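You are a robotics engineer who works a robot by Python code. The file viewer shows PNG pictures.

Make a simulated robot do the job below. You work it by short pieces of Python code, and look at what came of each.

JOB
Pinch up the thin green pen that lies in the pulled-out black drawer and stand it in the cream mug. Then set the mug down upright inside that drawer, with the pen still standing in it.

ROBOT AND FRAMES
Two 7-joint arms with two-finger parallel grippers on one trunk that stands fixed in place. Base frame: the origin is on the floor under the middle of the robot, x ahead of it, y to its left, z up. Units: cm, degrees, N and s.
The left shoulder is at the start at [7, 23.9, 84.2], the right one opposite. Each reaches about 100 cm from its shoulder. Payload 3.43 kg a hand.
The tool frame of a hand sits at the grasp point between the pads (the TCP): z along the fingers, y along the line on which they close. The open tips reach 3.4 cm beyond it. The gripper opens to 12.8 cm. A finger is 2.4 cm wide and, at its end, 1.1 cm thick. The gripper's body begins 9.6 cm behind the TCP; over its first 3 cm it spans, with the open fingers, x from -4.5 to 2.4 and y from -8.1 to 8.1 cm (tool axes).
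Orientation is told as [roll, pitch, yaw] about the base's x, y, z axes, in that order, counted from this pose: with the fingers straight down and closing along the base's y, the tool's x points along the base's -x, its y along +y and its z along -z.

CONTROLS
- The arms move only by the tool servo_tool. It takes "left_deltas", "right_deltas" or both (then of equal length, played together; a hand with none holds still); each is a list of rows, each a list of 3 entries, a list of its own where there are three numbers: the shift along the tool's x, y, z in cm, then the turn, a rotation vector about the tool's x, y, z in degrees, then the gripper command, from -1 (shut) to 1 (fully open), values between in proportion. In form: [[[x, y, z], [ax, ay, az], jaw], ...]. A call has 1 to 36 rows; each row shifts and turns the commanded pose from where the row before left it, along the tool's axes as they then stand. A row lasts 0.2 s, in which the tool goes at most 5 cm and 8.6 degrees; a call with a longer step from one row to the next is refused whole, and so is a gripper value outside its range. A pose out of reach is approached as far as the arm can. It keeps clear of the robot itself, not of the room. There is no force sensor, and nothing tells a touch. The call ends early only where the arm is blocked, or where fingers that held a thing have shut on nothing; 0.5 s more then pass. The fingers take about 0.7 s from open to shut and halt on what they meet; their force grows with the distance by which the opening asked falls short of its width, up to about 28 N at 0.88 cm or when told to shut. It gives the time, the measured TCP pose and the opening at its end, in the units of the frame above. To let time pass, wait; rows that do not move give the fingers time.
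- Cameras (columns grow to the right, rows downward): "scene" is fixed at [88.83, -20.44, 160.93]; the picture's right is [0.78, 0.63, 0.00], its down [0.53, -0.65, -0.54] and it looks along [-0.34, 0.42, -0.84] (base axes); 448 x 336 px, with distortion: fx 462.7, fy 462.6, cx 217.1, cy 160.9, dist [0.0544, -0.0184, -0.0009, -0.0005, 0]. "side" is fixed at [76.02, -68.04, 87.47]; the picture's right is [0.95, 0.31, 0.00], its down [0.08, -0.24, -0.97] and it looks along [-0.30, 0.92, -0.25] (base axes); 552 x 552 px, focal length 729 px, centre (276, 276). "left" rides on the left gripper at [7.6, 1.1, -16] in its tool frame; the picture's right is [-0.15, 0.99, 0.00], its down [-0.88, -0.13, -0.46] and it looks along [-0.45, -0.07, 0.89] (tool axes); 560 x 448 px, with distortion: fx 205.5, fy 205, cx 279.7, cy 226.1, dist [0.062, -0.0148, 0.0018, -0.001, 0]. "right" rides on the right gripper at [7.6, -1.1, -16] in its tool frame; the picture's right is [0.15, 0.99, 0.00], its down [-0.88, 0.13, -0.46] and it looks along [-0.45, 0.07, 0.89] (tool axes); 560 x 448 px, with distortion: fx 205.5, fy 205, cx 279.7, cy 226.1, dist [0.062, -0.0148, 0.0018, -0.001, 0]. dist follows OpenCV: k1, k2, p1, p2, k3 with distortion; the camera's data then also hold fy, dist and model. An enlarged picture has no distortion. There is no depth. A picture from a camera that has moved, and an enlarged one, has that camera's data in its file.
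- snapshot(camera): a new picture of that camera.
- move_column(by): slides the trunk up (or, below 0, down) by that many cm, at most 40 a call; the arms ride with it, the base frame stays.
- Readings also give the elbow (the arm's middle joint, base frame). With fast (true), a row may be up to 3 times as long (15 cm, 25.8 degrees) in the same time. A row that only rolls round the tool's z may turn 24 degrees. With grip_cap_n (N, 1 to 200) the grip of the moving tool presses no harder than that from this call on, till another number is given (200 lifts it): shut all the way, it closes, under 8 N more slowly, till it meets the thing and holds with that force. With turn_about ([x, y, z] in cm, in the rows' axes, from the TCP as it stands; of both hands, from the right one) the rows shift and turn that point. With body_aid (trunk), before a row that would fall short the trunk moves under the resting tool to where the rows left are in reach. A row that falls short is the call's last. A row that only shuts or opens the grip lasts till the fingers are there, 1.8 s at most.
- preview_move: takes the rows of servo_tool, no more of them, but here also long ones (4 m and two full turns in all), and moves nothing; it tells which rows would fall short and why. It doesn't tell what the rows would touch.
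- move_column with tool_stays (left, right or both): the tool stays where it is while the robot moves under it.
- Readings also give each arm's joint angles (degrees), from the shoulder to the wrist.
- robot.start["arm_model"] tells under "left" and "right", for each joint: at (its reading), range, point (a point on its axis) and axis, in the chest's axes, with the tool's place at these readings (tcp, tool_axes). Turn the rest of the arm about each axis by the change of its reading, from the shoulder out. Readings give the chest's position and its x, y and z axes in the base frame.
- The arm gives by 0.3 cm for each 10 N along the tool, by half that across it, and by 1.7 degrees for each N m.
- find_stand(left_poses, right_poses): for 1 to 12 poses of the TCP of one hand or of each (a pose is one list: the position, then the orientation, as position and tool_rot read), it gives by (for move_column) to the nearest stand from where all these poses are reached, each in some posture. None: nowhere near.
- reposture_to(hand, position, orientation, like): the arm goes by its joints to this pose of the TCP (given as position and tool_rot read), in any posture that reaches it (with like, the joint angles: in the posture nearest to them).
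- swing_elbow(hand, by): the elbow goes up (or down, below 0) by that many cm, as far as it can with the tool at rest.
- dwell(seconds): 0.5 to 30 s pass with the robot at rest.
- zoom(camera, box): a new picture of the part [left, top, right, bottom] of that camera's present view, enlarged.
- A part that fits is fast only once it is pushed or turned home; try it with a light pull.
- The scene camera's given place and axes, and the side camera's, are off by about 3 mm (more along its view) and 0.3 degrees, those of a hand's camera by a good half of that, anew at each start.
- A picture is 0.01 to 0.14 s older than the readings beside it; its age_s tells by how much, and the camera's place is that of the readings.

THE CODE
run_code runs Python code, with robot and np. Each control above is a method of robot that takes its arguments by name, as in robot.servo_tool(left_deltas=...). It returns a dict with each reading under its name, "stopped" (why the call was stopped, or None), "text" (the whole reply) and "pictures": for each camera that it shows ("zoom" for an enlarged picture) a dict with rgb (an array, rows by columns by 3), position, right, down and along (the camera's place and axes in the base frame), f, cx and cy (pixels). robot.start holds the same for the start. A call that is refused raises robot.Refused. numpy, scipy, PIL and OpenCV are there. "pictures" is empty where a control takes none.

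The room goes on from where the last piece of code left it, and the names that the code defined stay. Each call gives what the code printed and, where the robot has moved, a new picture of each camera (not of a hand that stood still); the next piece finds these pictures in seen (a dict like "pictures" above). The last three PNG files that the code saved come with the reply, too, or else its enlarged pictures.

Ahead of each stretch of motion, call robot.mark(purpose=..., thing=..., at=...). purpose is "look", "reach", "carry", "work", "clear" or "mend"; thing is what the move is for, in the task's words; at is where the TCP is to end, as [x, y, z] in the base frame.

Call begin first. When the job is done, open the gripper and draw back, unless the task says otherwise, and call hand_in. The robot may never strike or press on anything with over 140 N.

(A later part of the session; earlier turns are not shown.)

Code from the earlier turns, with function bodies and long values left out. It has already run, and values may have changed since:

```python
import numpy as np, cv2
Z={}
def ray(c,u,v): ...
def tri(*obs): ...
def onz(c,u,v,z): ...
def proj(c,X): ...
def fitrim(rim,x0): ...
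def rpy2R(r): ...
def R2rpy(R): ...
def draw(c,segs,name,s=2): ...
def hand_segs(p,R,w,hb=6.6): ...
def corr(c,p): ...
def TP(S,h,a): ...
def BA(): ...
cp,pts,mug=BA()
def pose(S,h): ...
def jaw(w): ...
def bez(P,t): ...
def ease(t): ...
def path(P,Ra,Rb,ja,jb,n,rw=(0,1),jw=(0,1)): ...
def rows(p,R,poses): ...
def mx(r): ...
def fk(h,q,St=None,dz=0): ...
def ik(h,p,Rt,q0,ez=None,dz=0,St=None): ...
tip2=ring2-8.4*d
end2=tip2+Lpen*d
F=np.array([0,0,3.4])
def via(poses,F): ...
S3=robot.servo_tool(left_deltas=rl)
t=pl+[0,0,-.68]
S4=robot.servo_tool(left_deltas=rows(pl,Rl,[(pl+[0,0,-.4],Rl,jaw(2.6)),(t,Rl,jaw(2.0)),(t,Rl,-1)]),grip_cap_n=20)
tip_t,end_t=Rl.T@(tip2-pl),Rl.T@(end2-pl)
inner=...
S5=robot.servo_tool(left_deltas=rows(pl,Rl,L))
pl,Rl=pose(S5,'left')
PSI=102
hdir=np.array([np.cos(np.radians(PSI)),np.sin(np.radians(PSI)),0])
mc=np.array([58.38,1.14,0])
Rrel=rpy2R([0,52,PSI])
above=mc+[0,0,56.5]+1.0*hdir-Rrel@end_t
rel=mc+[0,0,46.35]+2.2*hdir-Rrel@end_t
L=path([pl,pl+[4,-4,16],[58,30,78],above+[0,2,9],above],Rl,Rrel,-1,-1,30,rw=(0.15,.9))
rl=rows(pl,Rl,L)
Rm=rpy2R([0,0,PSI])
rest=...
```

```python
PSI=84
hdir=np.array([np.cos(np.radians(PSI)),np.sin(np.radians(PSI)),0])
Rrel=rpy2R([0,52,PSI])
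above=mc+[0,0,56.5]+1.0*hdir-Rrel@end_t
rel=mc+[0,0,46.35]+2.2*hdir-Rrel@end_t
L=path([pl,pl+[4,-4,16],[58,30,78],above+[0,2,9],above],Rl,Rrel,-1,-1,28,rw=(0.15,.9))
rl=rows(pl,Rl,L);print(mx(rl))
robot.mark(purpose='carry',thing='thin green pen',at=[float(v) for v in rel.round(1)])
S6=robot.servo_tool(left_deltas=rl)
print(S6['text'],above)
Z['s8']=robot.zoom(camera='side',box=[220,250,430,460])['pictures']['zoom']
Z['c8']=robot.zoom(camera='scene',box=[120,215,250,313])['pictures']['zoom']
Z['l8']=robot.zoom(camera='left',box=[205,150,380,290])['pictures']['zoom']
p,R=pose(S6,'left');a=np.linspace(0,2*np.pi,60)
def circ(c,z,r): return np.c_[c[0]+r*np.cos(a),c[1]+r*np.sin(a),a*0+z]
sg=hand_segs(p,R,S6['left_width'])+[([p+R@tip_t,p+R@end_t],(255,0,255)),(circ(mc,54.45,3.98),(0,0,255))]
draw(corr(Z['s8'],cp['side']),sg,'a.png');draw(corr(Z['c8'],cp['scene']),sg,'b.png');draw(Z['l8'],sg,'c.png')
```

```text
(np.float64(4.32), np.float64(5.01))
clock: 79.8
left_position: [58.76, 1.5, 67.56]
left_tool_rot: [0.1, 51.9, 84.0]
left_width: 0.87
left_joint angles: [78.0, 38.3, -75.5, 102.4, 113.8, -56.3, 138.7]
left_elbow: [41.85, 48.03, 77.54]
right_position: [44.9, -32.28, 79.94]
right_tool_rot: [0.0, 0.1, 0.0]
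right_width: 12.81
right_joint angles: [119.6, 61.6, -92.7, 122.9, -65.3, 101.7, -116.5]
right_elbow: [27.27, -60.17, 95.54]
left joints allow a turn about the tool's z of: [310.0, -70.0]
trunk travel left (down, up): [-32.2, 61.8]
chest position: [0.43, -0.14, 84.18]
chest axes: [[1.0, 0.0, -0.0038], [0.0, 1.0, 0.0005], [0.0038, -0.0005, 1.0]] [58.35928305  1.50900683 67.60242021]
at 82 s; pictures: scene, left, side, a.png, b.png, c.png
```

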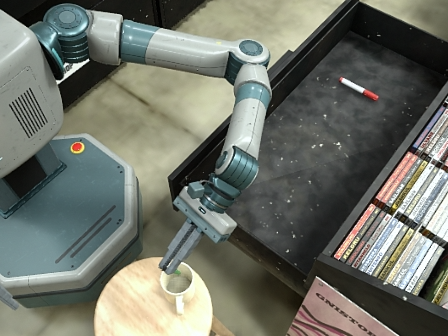

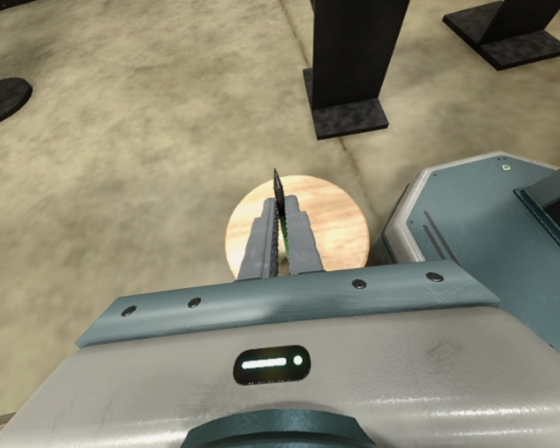

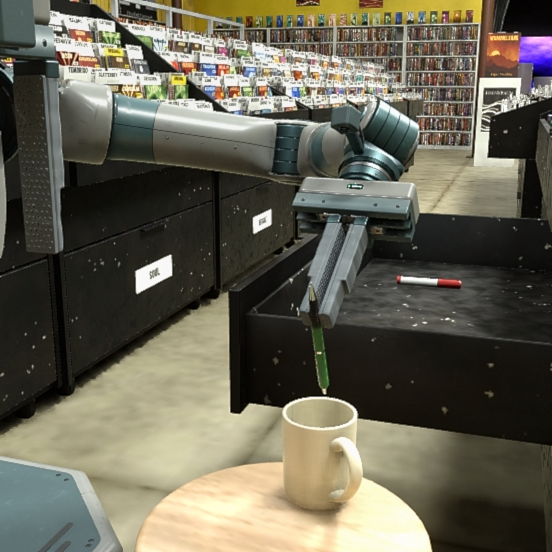

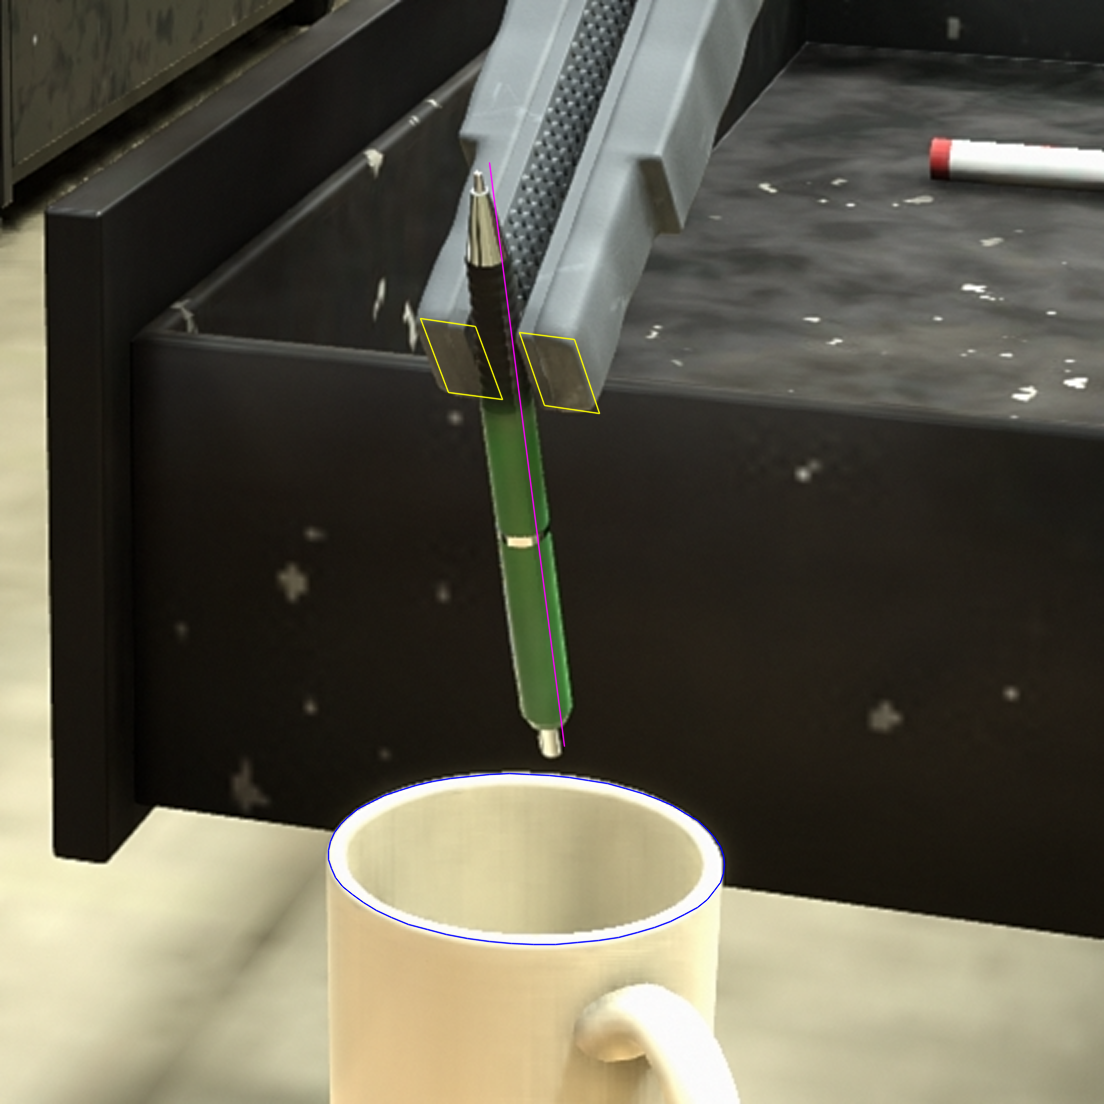

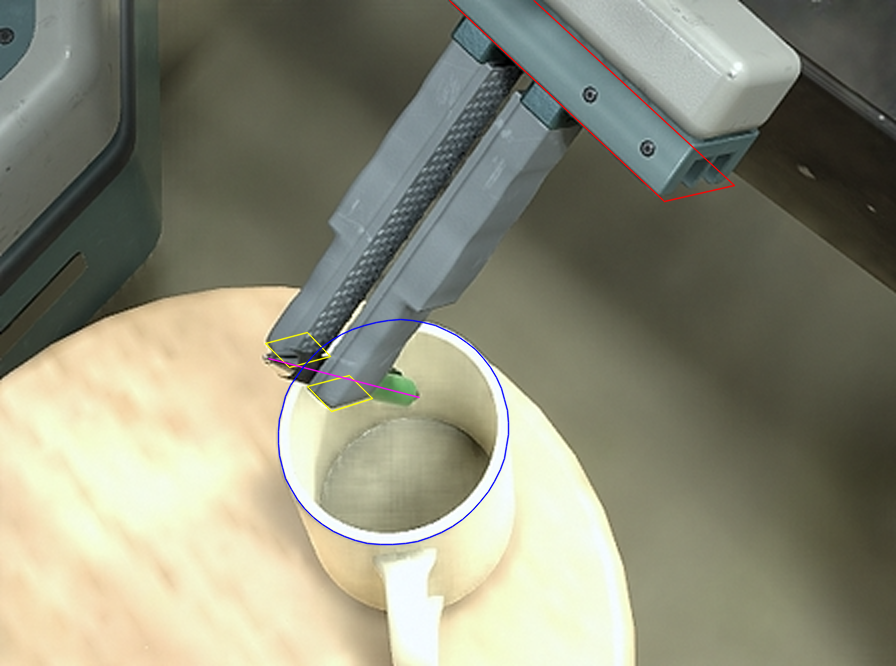

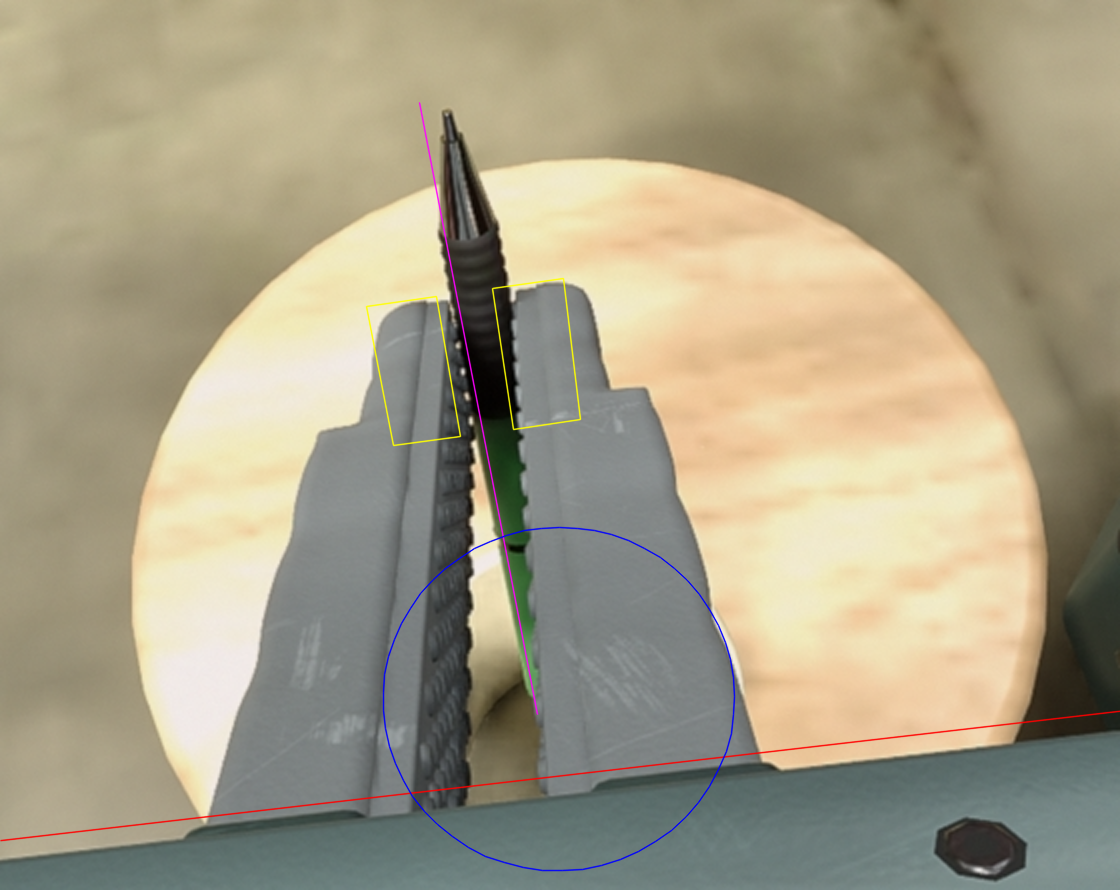

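```python
pl,Rl=pose(S6,'left')
Rrel=rpy2R([0,50,PSI])
rel=mc+[0.1,0,46.35]+2.0*hdir-Rrel@end_t
L=path([pl,rel],Rl,Rrel,-1,-1,8)
robot.mark(purpose='carry',thing='thin green pen',at=[float(v) for v in rel.round(1)])
S7=robot.servo_tool(left_deltas=rows(pl,Rl,L))
print(S7['text'],rel)
Z['s9']=robot.zoom(camera='side',box=[220,320,430,530])['pictures']['zoom']
Z['c9']=robot.zoom(camera='scene',box=[120,225,250,323])['pictures']['zoom']
p,R=pose(S7,'left');print(p+R@end_t)
sg=[([p+R@tip_t,p+R@end_t],(255,0,255)),(circ(mc,54.45,3.98),(0,0,255))]
draw(corr(Z['s9'],cp['side']),sg,'a.png');draw(corr(Z['c9'],cp['scene']),sg,'b.png')
```

```text
clock: 84.6
left_position: [58.39, 2.11, 57.42]
left_tool_rot: [-0.3, 50.0, 84.1]
left_width: 0.87
left_joint angles: [70.0, 38.4, -78.4, 101.0, 107.8, -52.4, 133.7]
left_elbow: [40.68, 48.31, 72.63]
right_position: [44.9, -32.29, 79.94]
right_tool_rot: [0.0, 0.1, 0.0]
right_width: 12.81
right_joint angles: [119.6, 61.6, -92.7, 122.9, -65.3, 101.7, -116.5]
right_elbow: [27.27, -60.17, 95.54]
left joints allow a turn about the tool's z of: [310.0, -40.0]
trunk travel left (down, up): [-32.2, 61.8]
chest position: [0.43, -0.14, 84.18]
chest axes: [[1.0, 0.0, -0.0038], [0.0, 1.0, 0.0006], [0.0038, -0.0006, 1.0]] [58.52335043  2.11856726 57.42348945]
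[58.58696616  3.11765705 46.34676553]
at 86 s; pictures: scene, left, side, a.png, b.png
```

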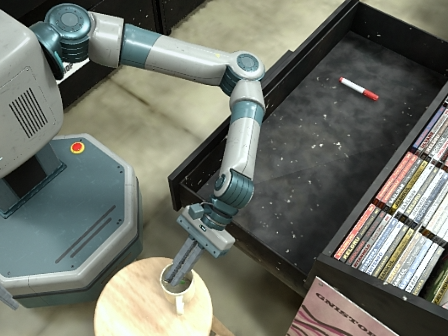

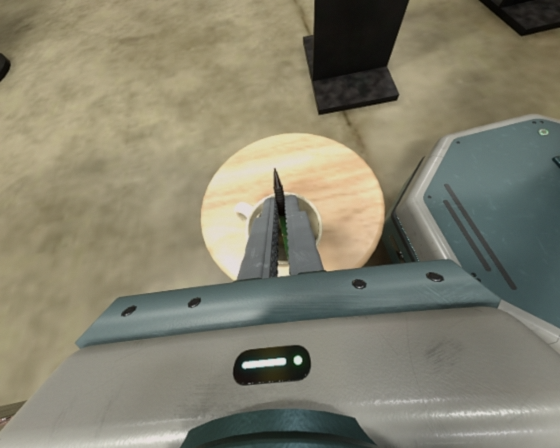

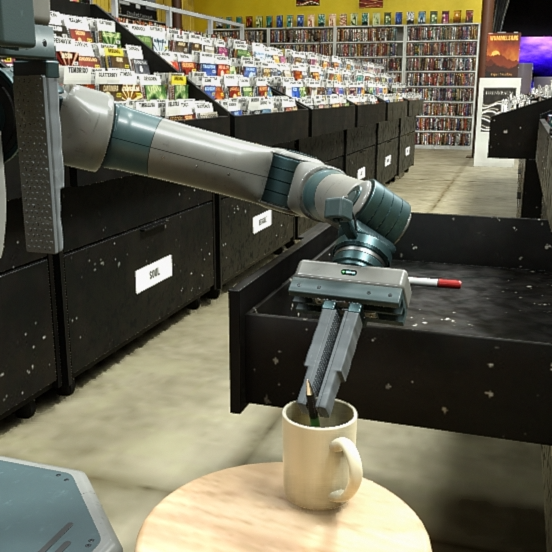

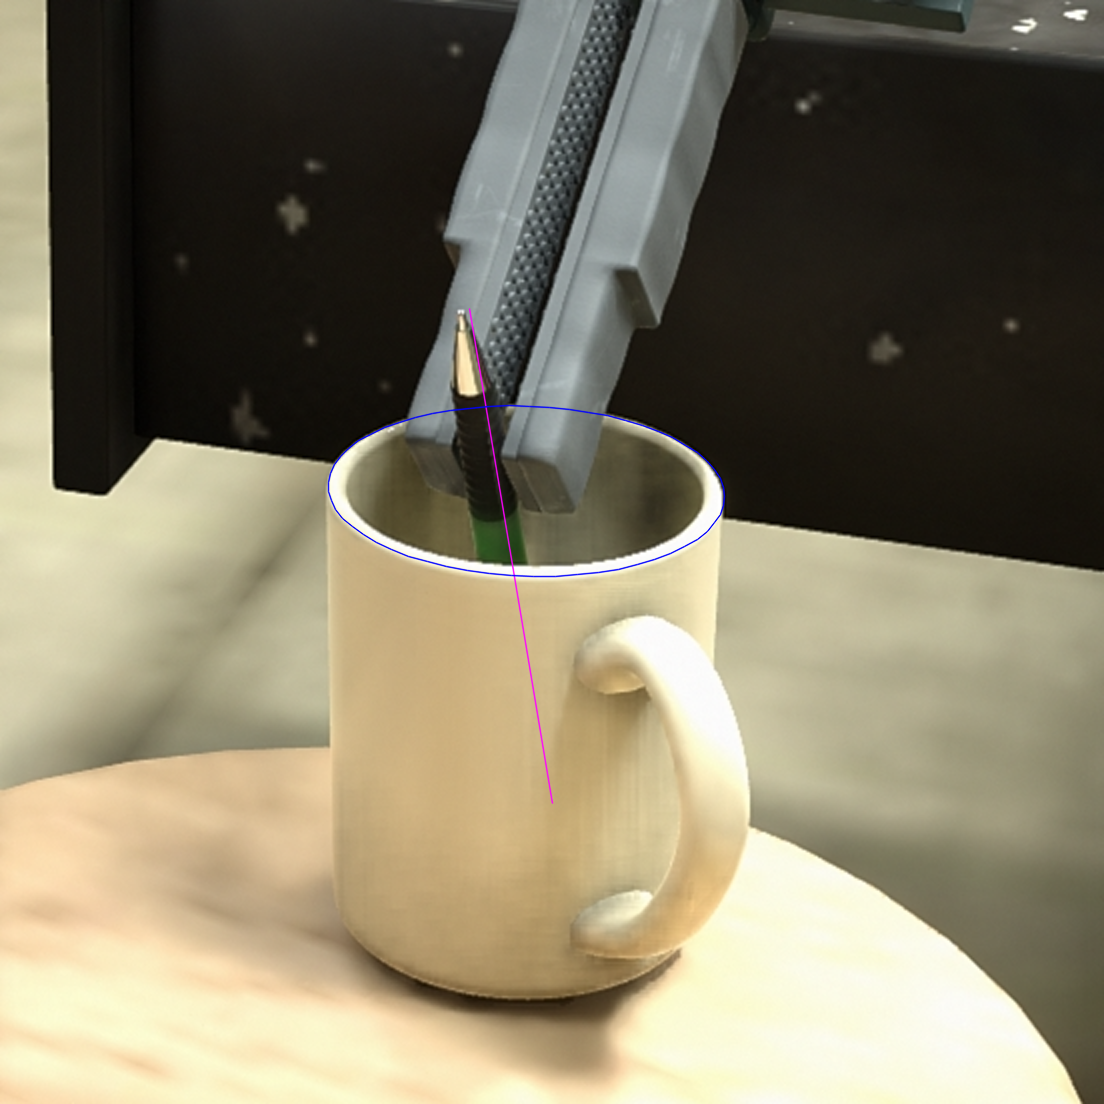

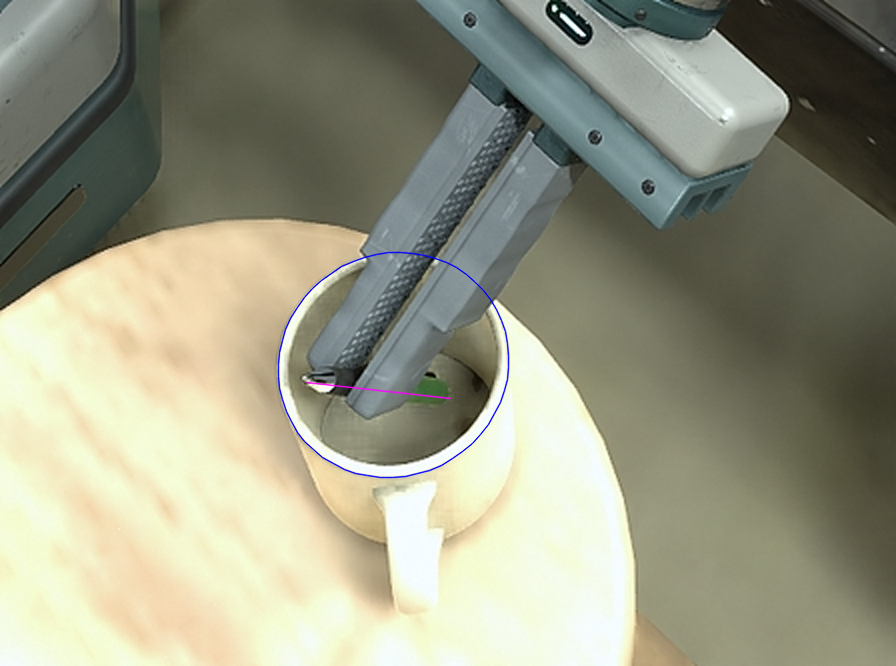

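```python
pl,Rl=pose(S7,'left')
robot.mark(purpose='clear',thing='thin green pen',at=[float(v) for v in pl.round(1)])
S8=robot.servo_tool(left_deltas=[[[0,0,0],[0,0,0],jaw(2.4)]]*2)
print(S8['left_width'])
Rm=rpy2R([0,0,88])
f0=pl+Rl@F;f1=mc+[0,0,57.5]
L=via(path([f0,f0+[0,1.2,2.6],f1],Rl,Rm,jaw(2.4),1,12,rw=(0.05,1),jw=(.35,.9)),F)
rl=rows(pl,Rl,L);print(mx(rl))
for p,R,j in L: print((p+R@[-1.2,0,3.4]).round(1),round(j,2))
robot.mark(purpose='reach',thing='cream mug',at=[58.4,1.1,52.3])
S9=robot.servo_tool(left_deltas=rl)
print(S9['text'])
Z['s10']=robot.zoom(camera='side',box=[220,320,430,530])['pictures']['zoom']
Z['c10']=robot.zoom(camera='scene',box=[120,225,250,323])['pictures']['zoom']
Z['l10']=robot.zoom(camera='left',box=[180,110,380,270])['pictures']['zoom']
sg=[(circ(mc,54.45,3.98),(0,0,255))]+hand_segs(*pose(S9,'left'),S9['left_width'])
draw(corr(Z['s10'],cp['side']),sg,'a.png');draw(corr(Z['c10'],cp['scene']),sg,'b.png');draw(Z['l10'],sg,'c.png')
```

```text
2.37
(np.float64(0.54), np.float64(6.57))
[58.2  0.3 54.4] -0.62
[58.2  0.4 54.5] -0.62
[58.2  0.6 54.8] -0.62
[58.2  0.8 55.2] -0.62
[58.2  1.  55.6] -0.43
[58.2  1.2 56. ] -0.18
[58.2  1.5 56.5] 0.06
[58.3  1.7 56.9] 0.31
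[58.3  1.9 57.2] 0.56
[58.3  2.1 57.4] 0.8
[58.4  2.3 57.5] 1.0
[58.4  2.3 57.5] 1.0
clock: 90.6
left_position: [58.28, 1.12, 60.72]
left_tool_rot: [0.2, -0.1, 87.8]
left_width: 12.83
left_joint angles: [96.2, 17.0, -97.9, 97.1, 95.2, -83.3, 167.1]
left_elbow: [48.79, 33.14, 88.41]
right_position: [44.9, -32.33, 79.91]
right_tool_rot: [0.0, 0.1, 0.0]
right_width: 12.81
right_joint angles: [119.7, 61.6, -92.7, 122.9, -65.3, 101.8, -116.5]
right_elbow: [27.27, -60.17, 95.54]
left joints allow a turn about the tool's z of: [330.0, 0.0]
trunk travel left (down, up): [-32.2, 61.8]
chest position: [0.29, -0.13, 84.05]
chest axes: [[1.0, 0.0, -0.004], [0.0, 1.0, 0.0015], [0.004, -0.0015, 1.0]]
at 92 s; pictures: scene, left, side, a.png, b.png, c.png
```

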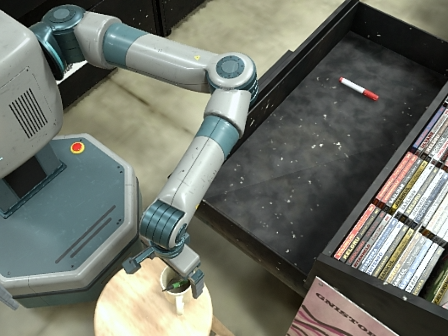

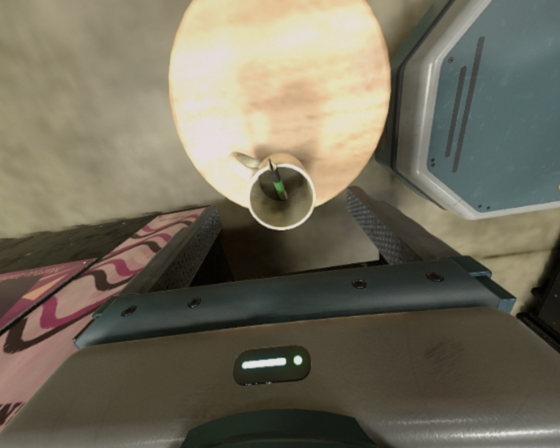

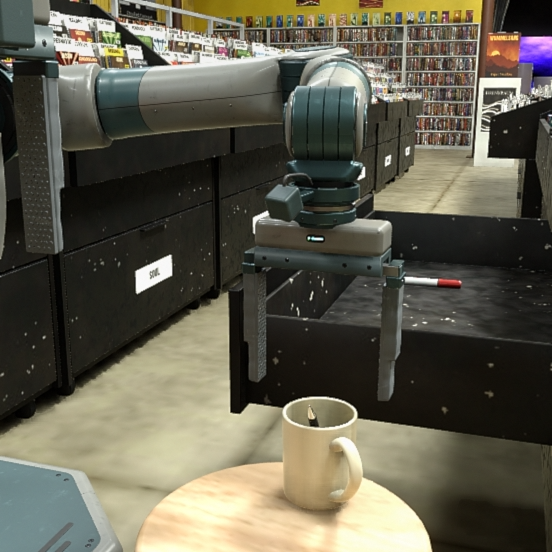

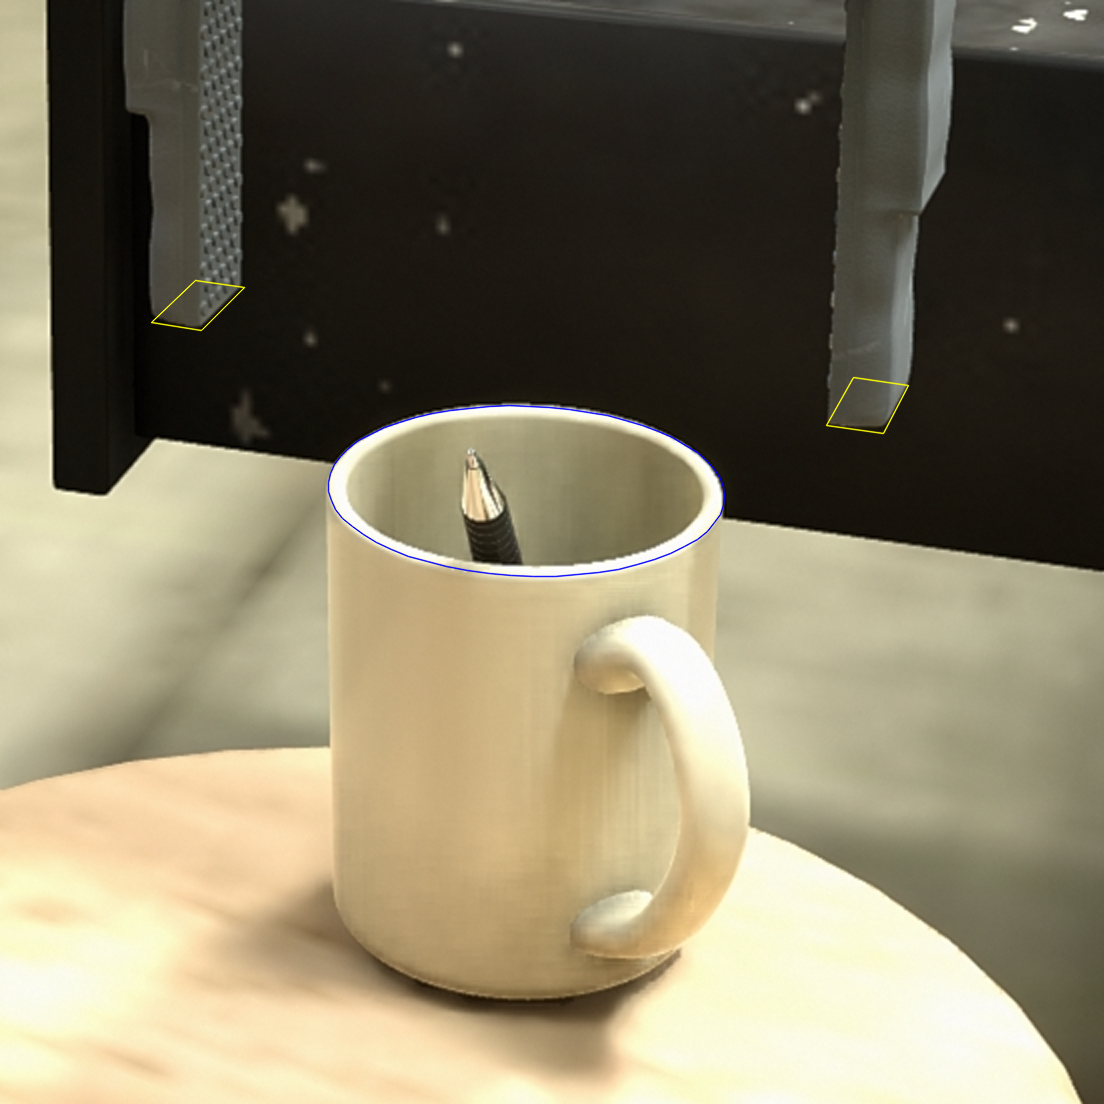

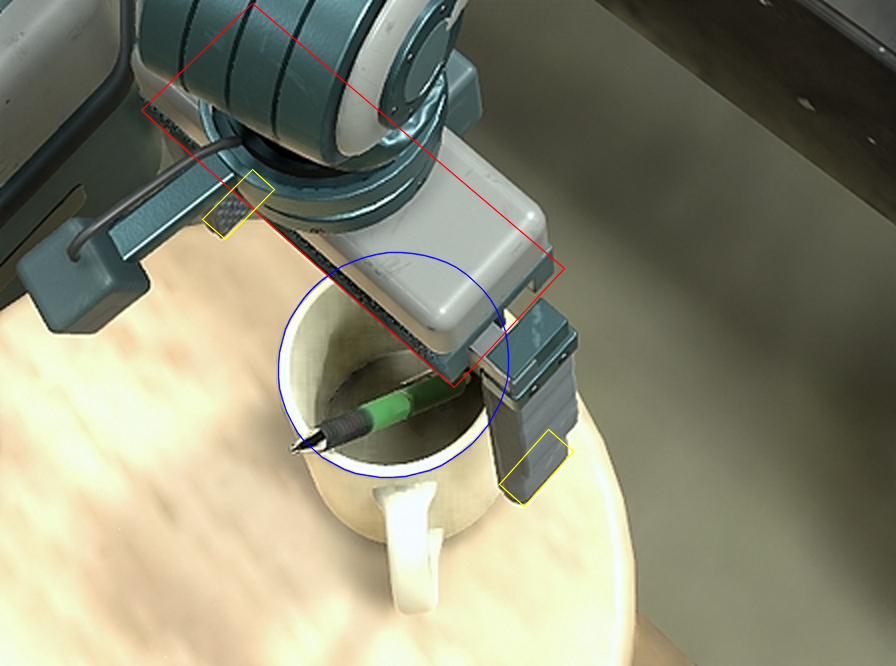

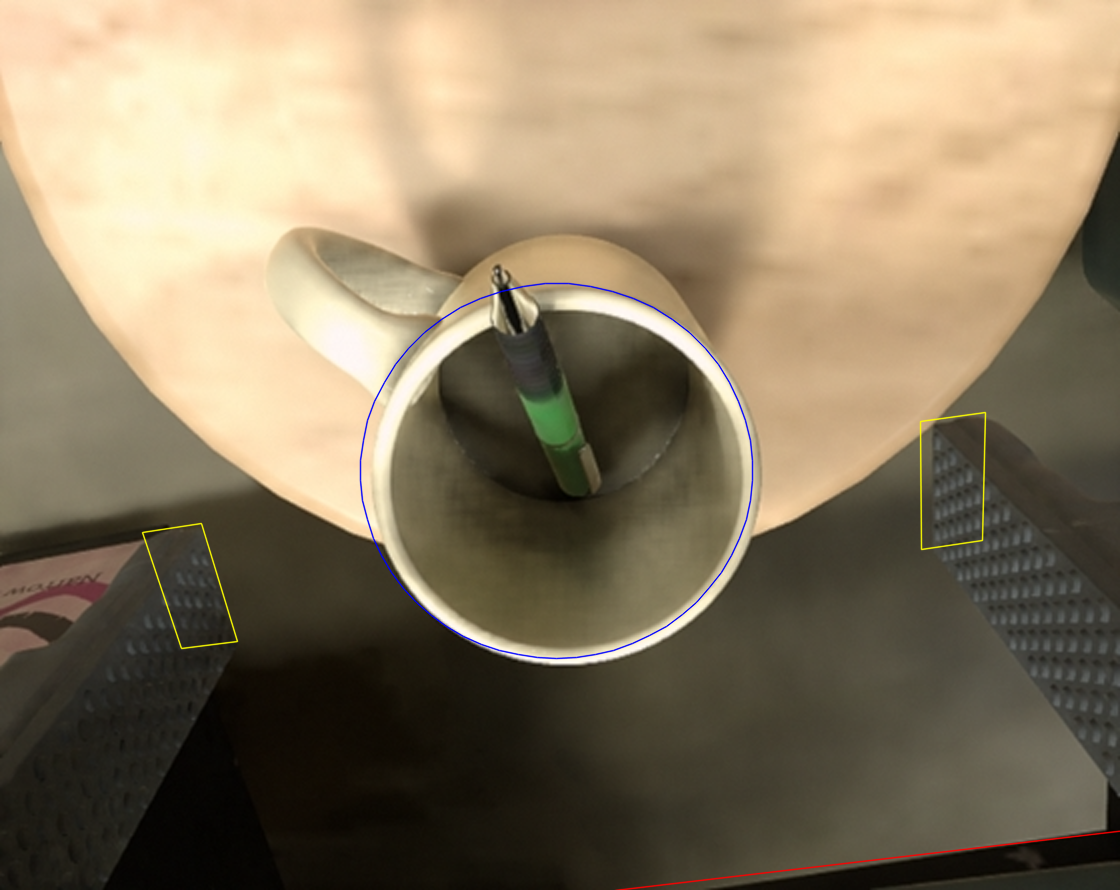

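```python
pl,Rl=pose(S9,'left')
gm=mc+[0,0,52.3]
L=path([pl,gm],Rl,Rm,1,jaw(10.5),7,jw=(.5,1))
rl=rows(pl,Rl,L)+[[[0,0,0],[0,0,0],-1]]
pv=robot.preview_move(left_deltas=rl)['text'];print(pv)
if pv.startswith('every'):
    robot.mark(purpose='reach',thing='cream mug',at=[58.4,1.1,52.3])
    S10=robot.servo_tool(left_deltas=rl[:-1])
    print(S10['text'])
    Z['s11']=robot.zoom(camera='side',box=[220,320,430,530])['pictures']['zoom']
    Z['l11']=robot.zoom(camera='left',box=[160,110,400,302])['pictures']['zoom']
    sg=[(circ(mc,54.45,3.98),(0,0,255))]
    draw(corr(Z['s11'],cp['side']),sg,'a.png',1);draw(Z['l11'],sg,'c.png',1)
```

```text
every row is in reach
clock: 98.7
left_position: [58.37, 0.94, 52.47]
left_tool_rot: [-0.3, -0.1, 87.9]
left_width: 10.5
left_joint angles: [89.2, 16.4, -101.2, 96.1, 87.5, -78.6, 167.9]
left_elbow: [49.03, 32.92, 82.86]
right_position: [44.9, -32.32, 79.92]
right_tool_rot: [0.0, 0.1, 0.0]
right_width: 12.81
right_joint angles: [119.7, 61.6, -92.7, 122.9, -65.3, 101.8, -116.5]
right_elbow: [27.27, -60.17, 95.54]
left joints allow a turn about the tool's z of: [340.0, 0.0]
trunk travel left (down, up): [-32.2, 61.8]
chest position: [0.29, -0.12, 84.05]
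chest axes: [[1.0, 0.0, -0.004], [0.0, 1.0, 0.0013], [0.004, -0.0013, 1.0]]
at 100 s; pictures: scene, left, side, a.png, c.png
```

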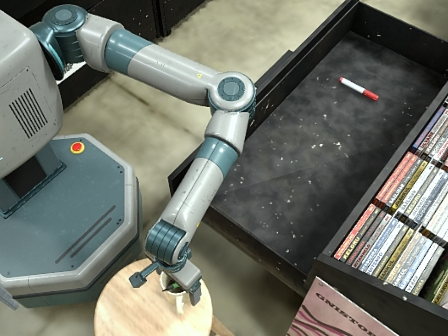

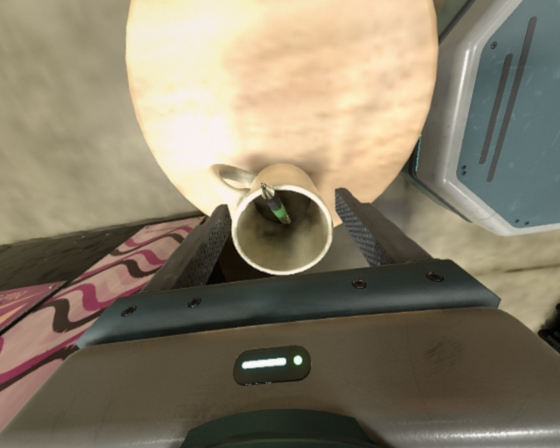

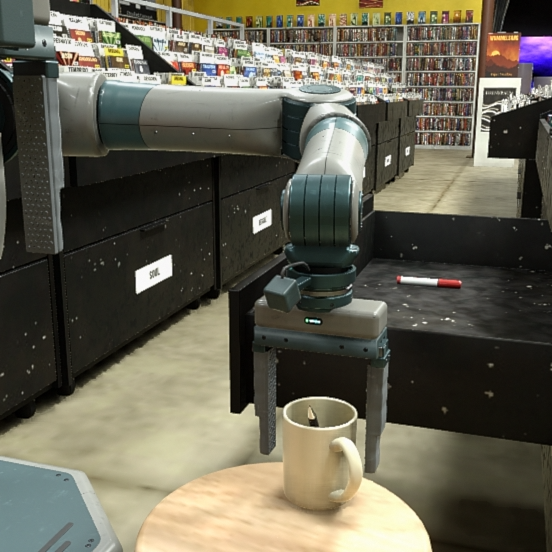

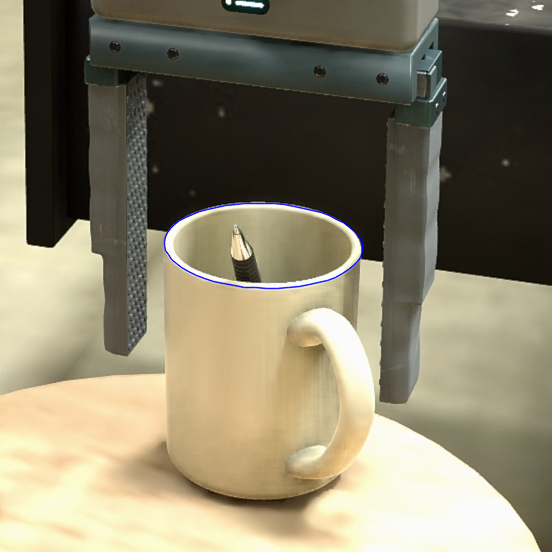

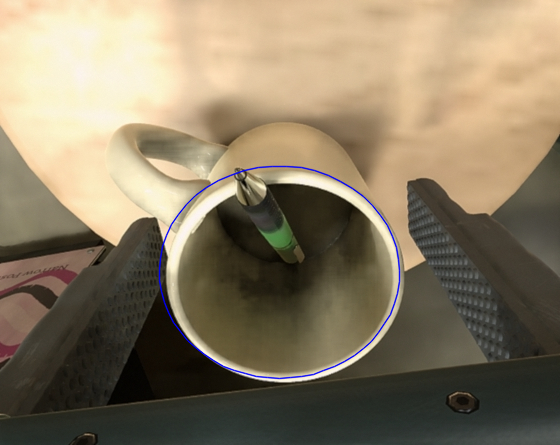

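```python
S11=robot.servo_tool(left_deltas=[[[0,0,0],[0,0,0],-1]],grip_cap_n=25)
print(S11['left_width'],S11['left_position'])
pl,Rl=pose(S11,'left');pgrip,Rgrip=pl,Rl
if 7.3<S11['left_width']<8.3:
    robot.mark(purpose='carry',thing='cream mug with the pen',at=[61,48,53.6])
    S12=robot.servo_tool(left_deltas=rows(pl,Rl,path([pl,pl+[0,0,4]],Rl,Rl,-1,-1,5)))
    print(S12['text'])
    p,R=pose(S12,'left')
    Z['s12']=robot.zoom(camera='side',box=[220,320,430,530])['pictures']['zoom']
    Z['l12']=robot.zoom(camera='left',box=[160,110,400,302])['pictures']['zoom']
    sg=[(circ(mc,54.45,3.98)+p-pl,(0,0,255)),(circ(mc,45.4,3.8)+p-pl,(0,0,255))]
    draw(corr(Z['s12'],cp['side']),sg,'a.png',2);draw(Z['l12'],sg,'c.png',1)
```

```text
7.86 [58.49, 0.99, 52.5]
clock: 106.9
left_position: [58.43, 0.97, 56.36]
left_tool_rot: [-0.1, -0.2, 87.8]
left_width: 7.86
left_joint angles: [93.4, 16.7, -100.0, 96.9, 91.8, -80.7, 167.6]
left_elbow: [48.85, 33.18, 85.86]
right_position: [44.9, -32.31, 79.97]
right_tool_rot: [0.0, 0.1, 0.0]
right_width: 12.81
right_joint angles: [120.1, 61.4, -92.4, 122.4, -64.7, 102.2, -116.5]
right_elbow: [26.79, -60.3, 95.37]
left joints allow a turn about the tool's z of: [340.0, 0.0]
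trunk travel left (down, up): [-32.2, 61.8]
chest position: [0.38, -0.08, 83.49]
chest axes: [[1.0, 0.0, -0.0041], [0.0, 1.0, 0.0012], [0.0041, -0.0012, 1.0]]
at 108 s; pictures: scene, left, side, a.png, c.png
```

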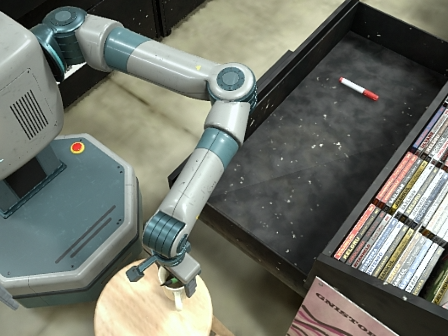

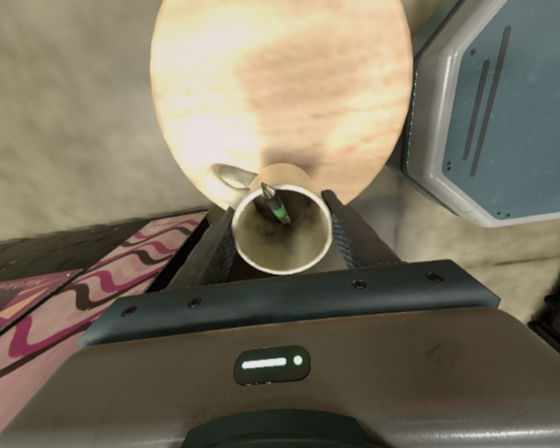

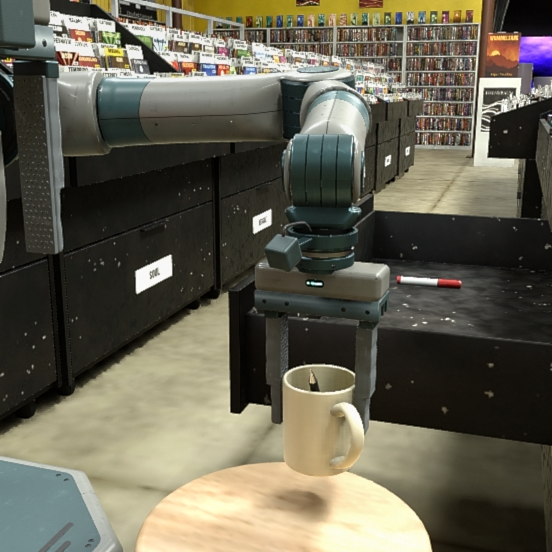

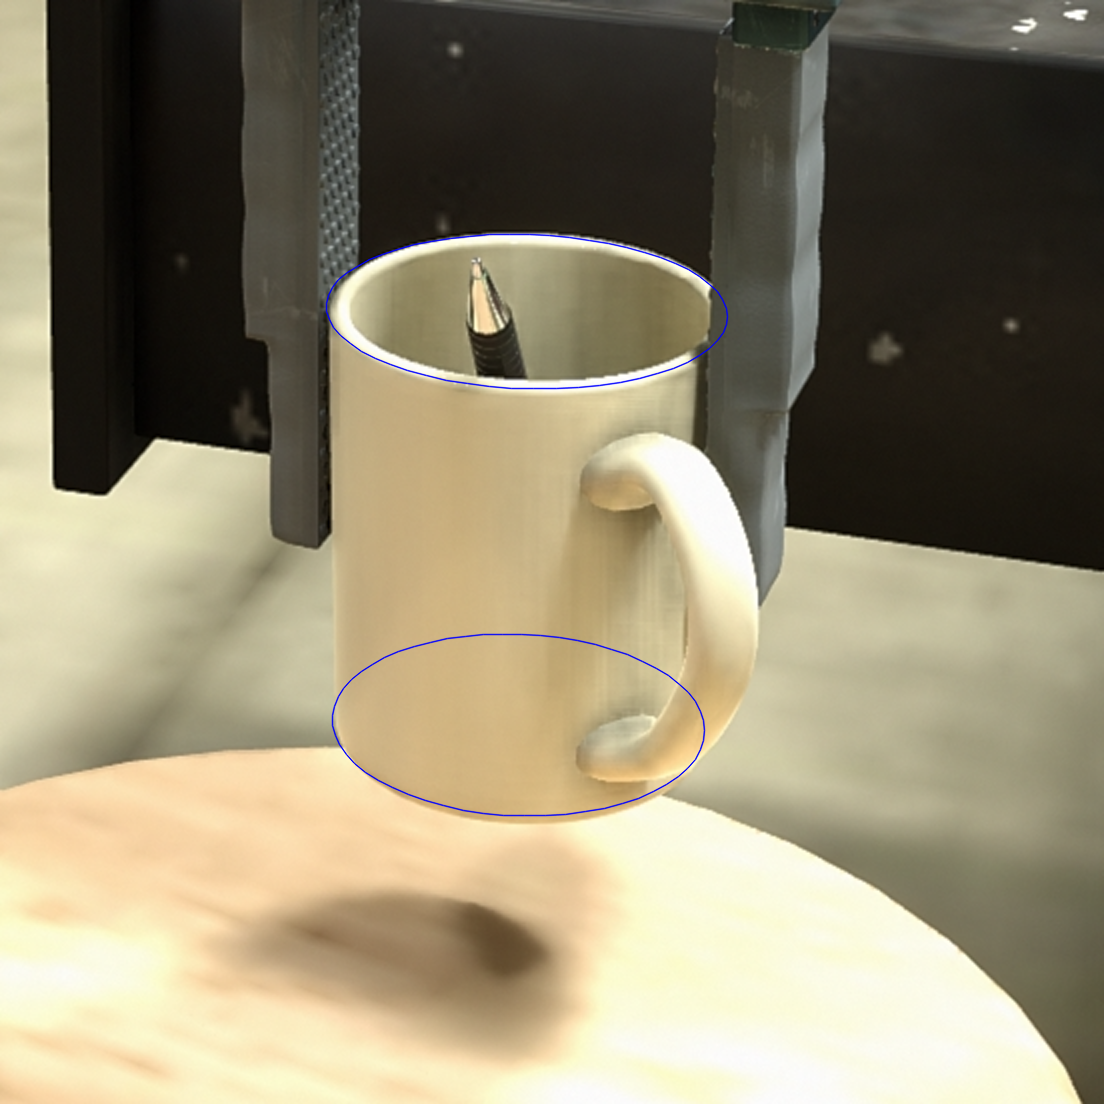

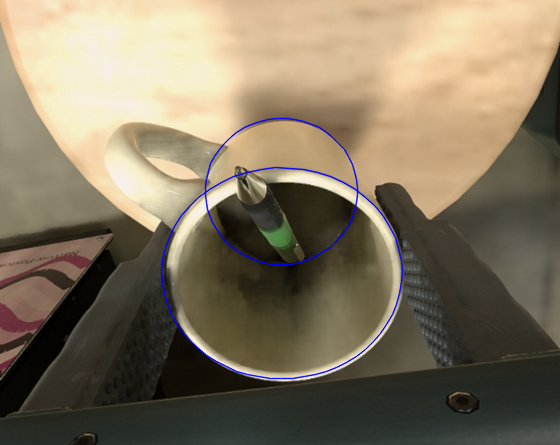

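```python
pl,Rl=pose(S12,'left')
tgt=np.array([61,58,55.0])
L=path([pl,pl+[0,-2,24],[60,28,76],tgt+[0,0,17],tgt],Rl,Rgrip,-1,-1,30)
clr=min(p[2]-7.5-58.5 for p,R,j in L if 11<p[1]<31);print('clearance',clr,[p.round(0).tolist() for p,_,_ in L[::3]])
rl=rows(pl,Rl,L);print(mx(rl))
pv=robot.preview_move(left_deltas=rl)['text'];print(pv)
if pv.startswith('every') and clr>3.5:
    robot.mark(purpose='carry',thing='cream mug with the pen',at=[61,58,53.8])
    S13=robot.servo_tool(left_deltas=rl)
    print(S13['text'])
    p,R=pose(S13,'left')
    Z['s13']=robot.zoom(camera='side',box=[365,245,465,345])['pictures']['zoom']
    Z['l13']=robot.zoom(camera='left',box=[160,110,400,302])['pictures']['zoom']
    sg=[(circ(mc,54.45,3.98)+p-pgrip,(0,0,255)),(circ(mc,45.4,3.8)+p-pgrip,(0,0,255))]
    draw(corr(Z['s13'],cp['side']),sg,'a.png',2);draw(Z['l13'],sg,'c.png',1)
```

```text
clearance 6.969986062220315 [[58.0, 1.0, 57.0], [58.0, 1.0, 60.0], [59.0, 3.0, 66.0], [59.0, 10.0, 72.0], [59.0, 21.0, 74.0], [60.0, 32.0, 73.0], [60.0, 43.0, 70.0], [61.0, 52.0, 66.0], [61.0, 57.0, 60.0], [61.0, 58.0, 56.0]]
(np.float64(3.8), np.float64(0.01))
every row is in reach
clock: 119.4
left_position: [60.69, 58.28, 54.87]
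left_tool_rot: [-0.1, -0.1, 87.8]
left_width: 7.86
left_joint angles: [91.2, 66.3, -99.8, 78.5, 92.0, -81.3, 99.9]
left_elbow: [27.16, 62.12, 83.33]
right_position: [44.85, -32.0, 80.01]
right_tool_rot: [-0.1, 0.1, 0.0]
right_width: 12.81
right_joint angles: [120.1, 61.4, -92.4, 122.3, -64.8, 102.2, -116.6]
right_elbow: [27.43, -59.79, 94.98]
left joints allow a turn about the tool's z of: [270.0, -70.0]
trunk travel left (down, up): [-31.7, 62.3]
chest position: [0.19, 0.05, 83.61]
chest axes: [[1.0, 0.0, -0.0037], [0.0, 1.0, -0.0008], [0.0037, 0.0008, 1.0]]
at 121 s; pictures: scene, left, side, a.png, c.png
```

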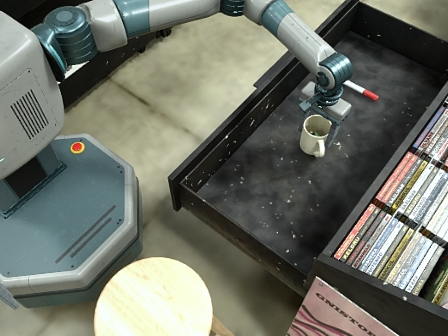

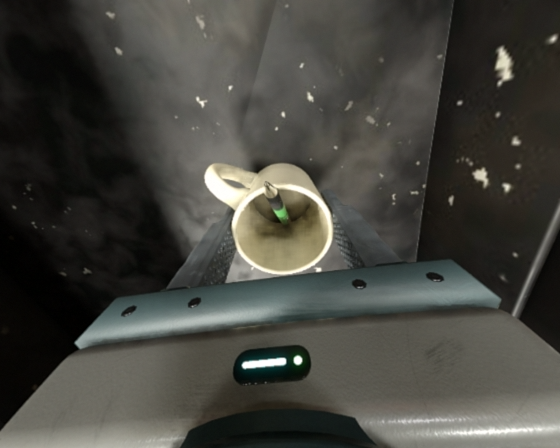

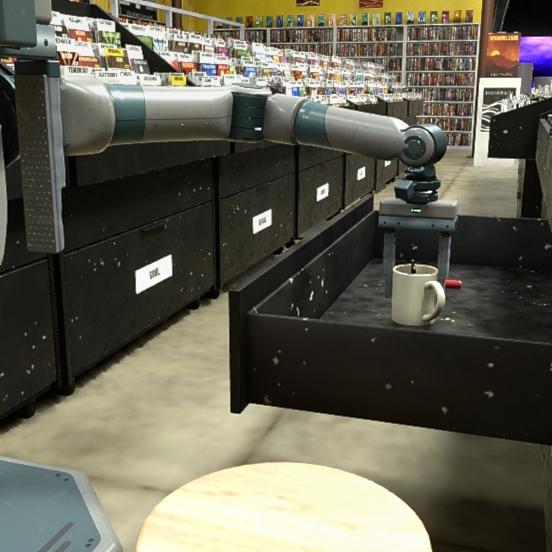

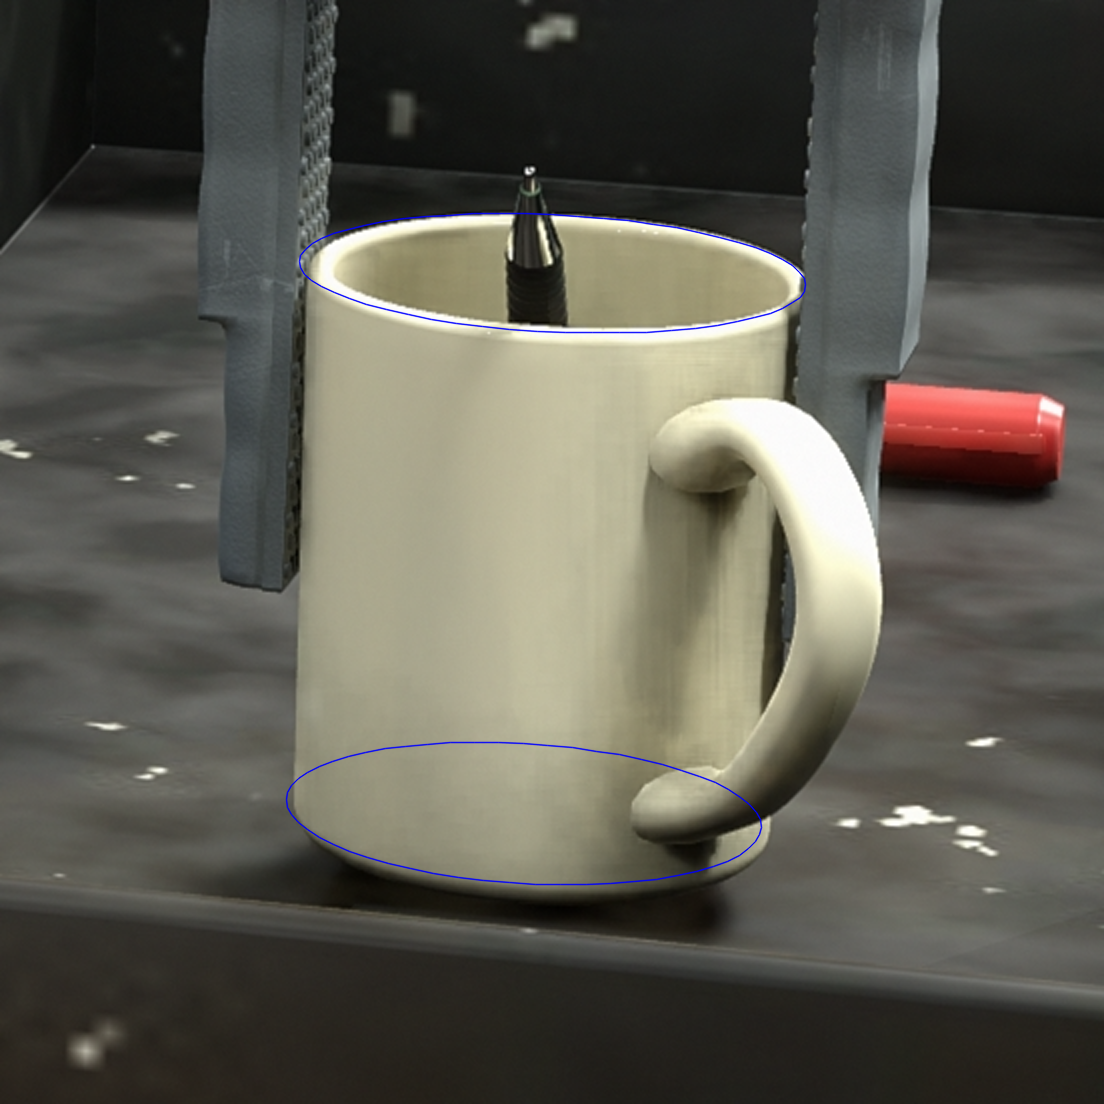

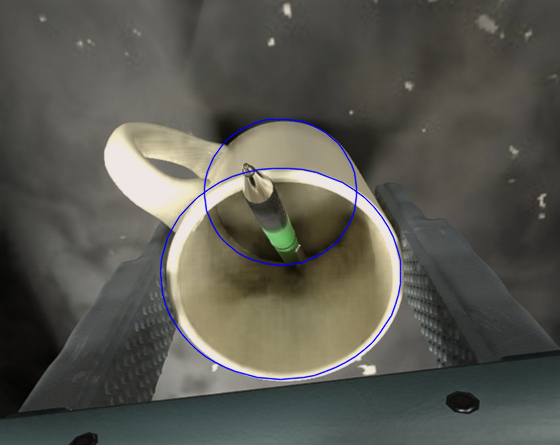

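```python
pl,Rl=pose(S13,'left')
S14=robot.servo_tool(left_deltas=rows(pl,Rl,path([pl,pl+[0,0,-1.05]],Rl,Rl,-1,-1,3)))
print(S14['left_position'],S14['left_tool_rot'],S14['left_width'],pl[2]-1.05)
Z['s14']=robot.zoom(camera='side',box=[365,245,465,345])['pictures']['zoom']
Z['l14']=robot.zoom(camera='left',box=[160,110,400,302])['pictures']['zoom']
Z['c14']=robot.zoom(camera='scene',box=[275,105,355,165])['pictures']['zoom']
draw(Z['s14'],[],'a.png',2);draw(Z['c14'],[],'b.png',2);draw(Z['l14'],[],'c.png',1)
```

```text
[60.98, 58.08, 54.13] [-0.2, -0.1, 87.8] 7.85 53.82
at 127 s; pictures: scene, left, side, a.png, b.png, c.png
```

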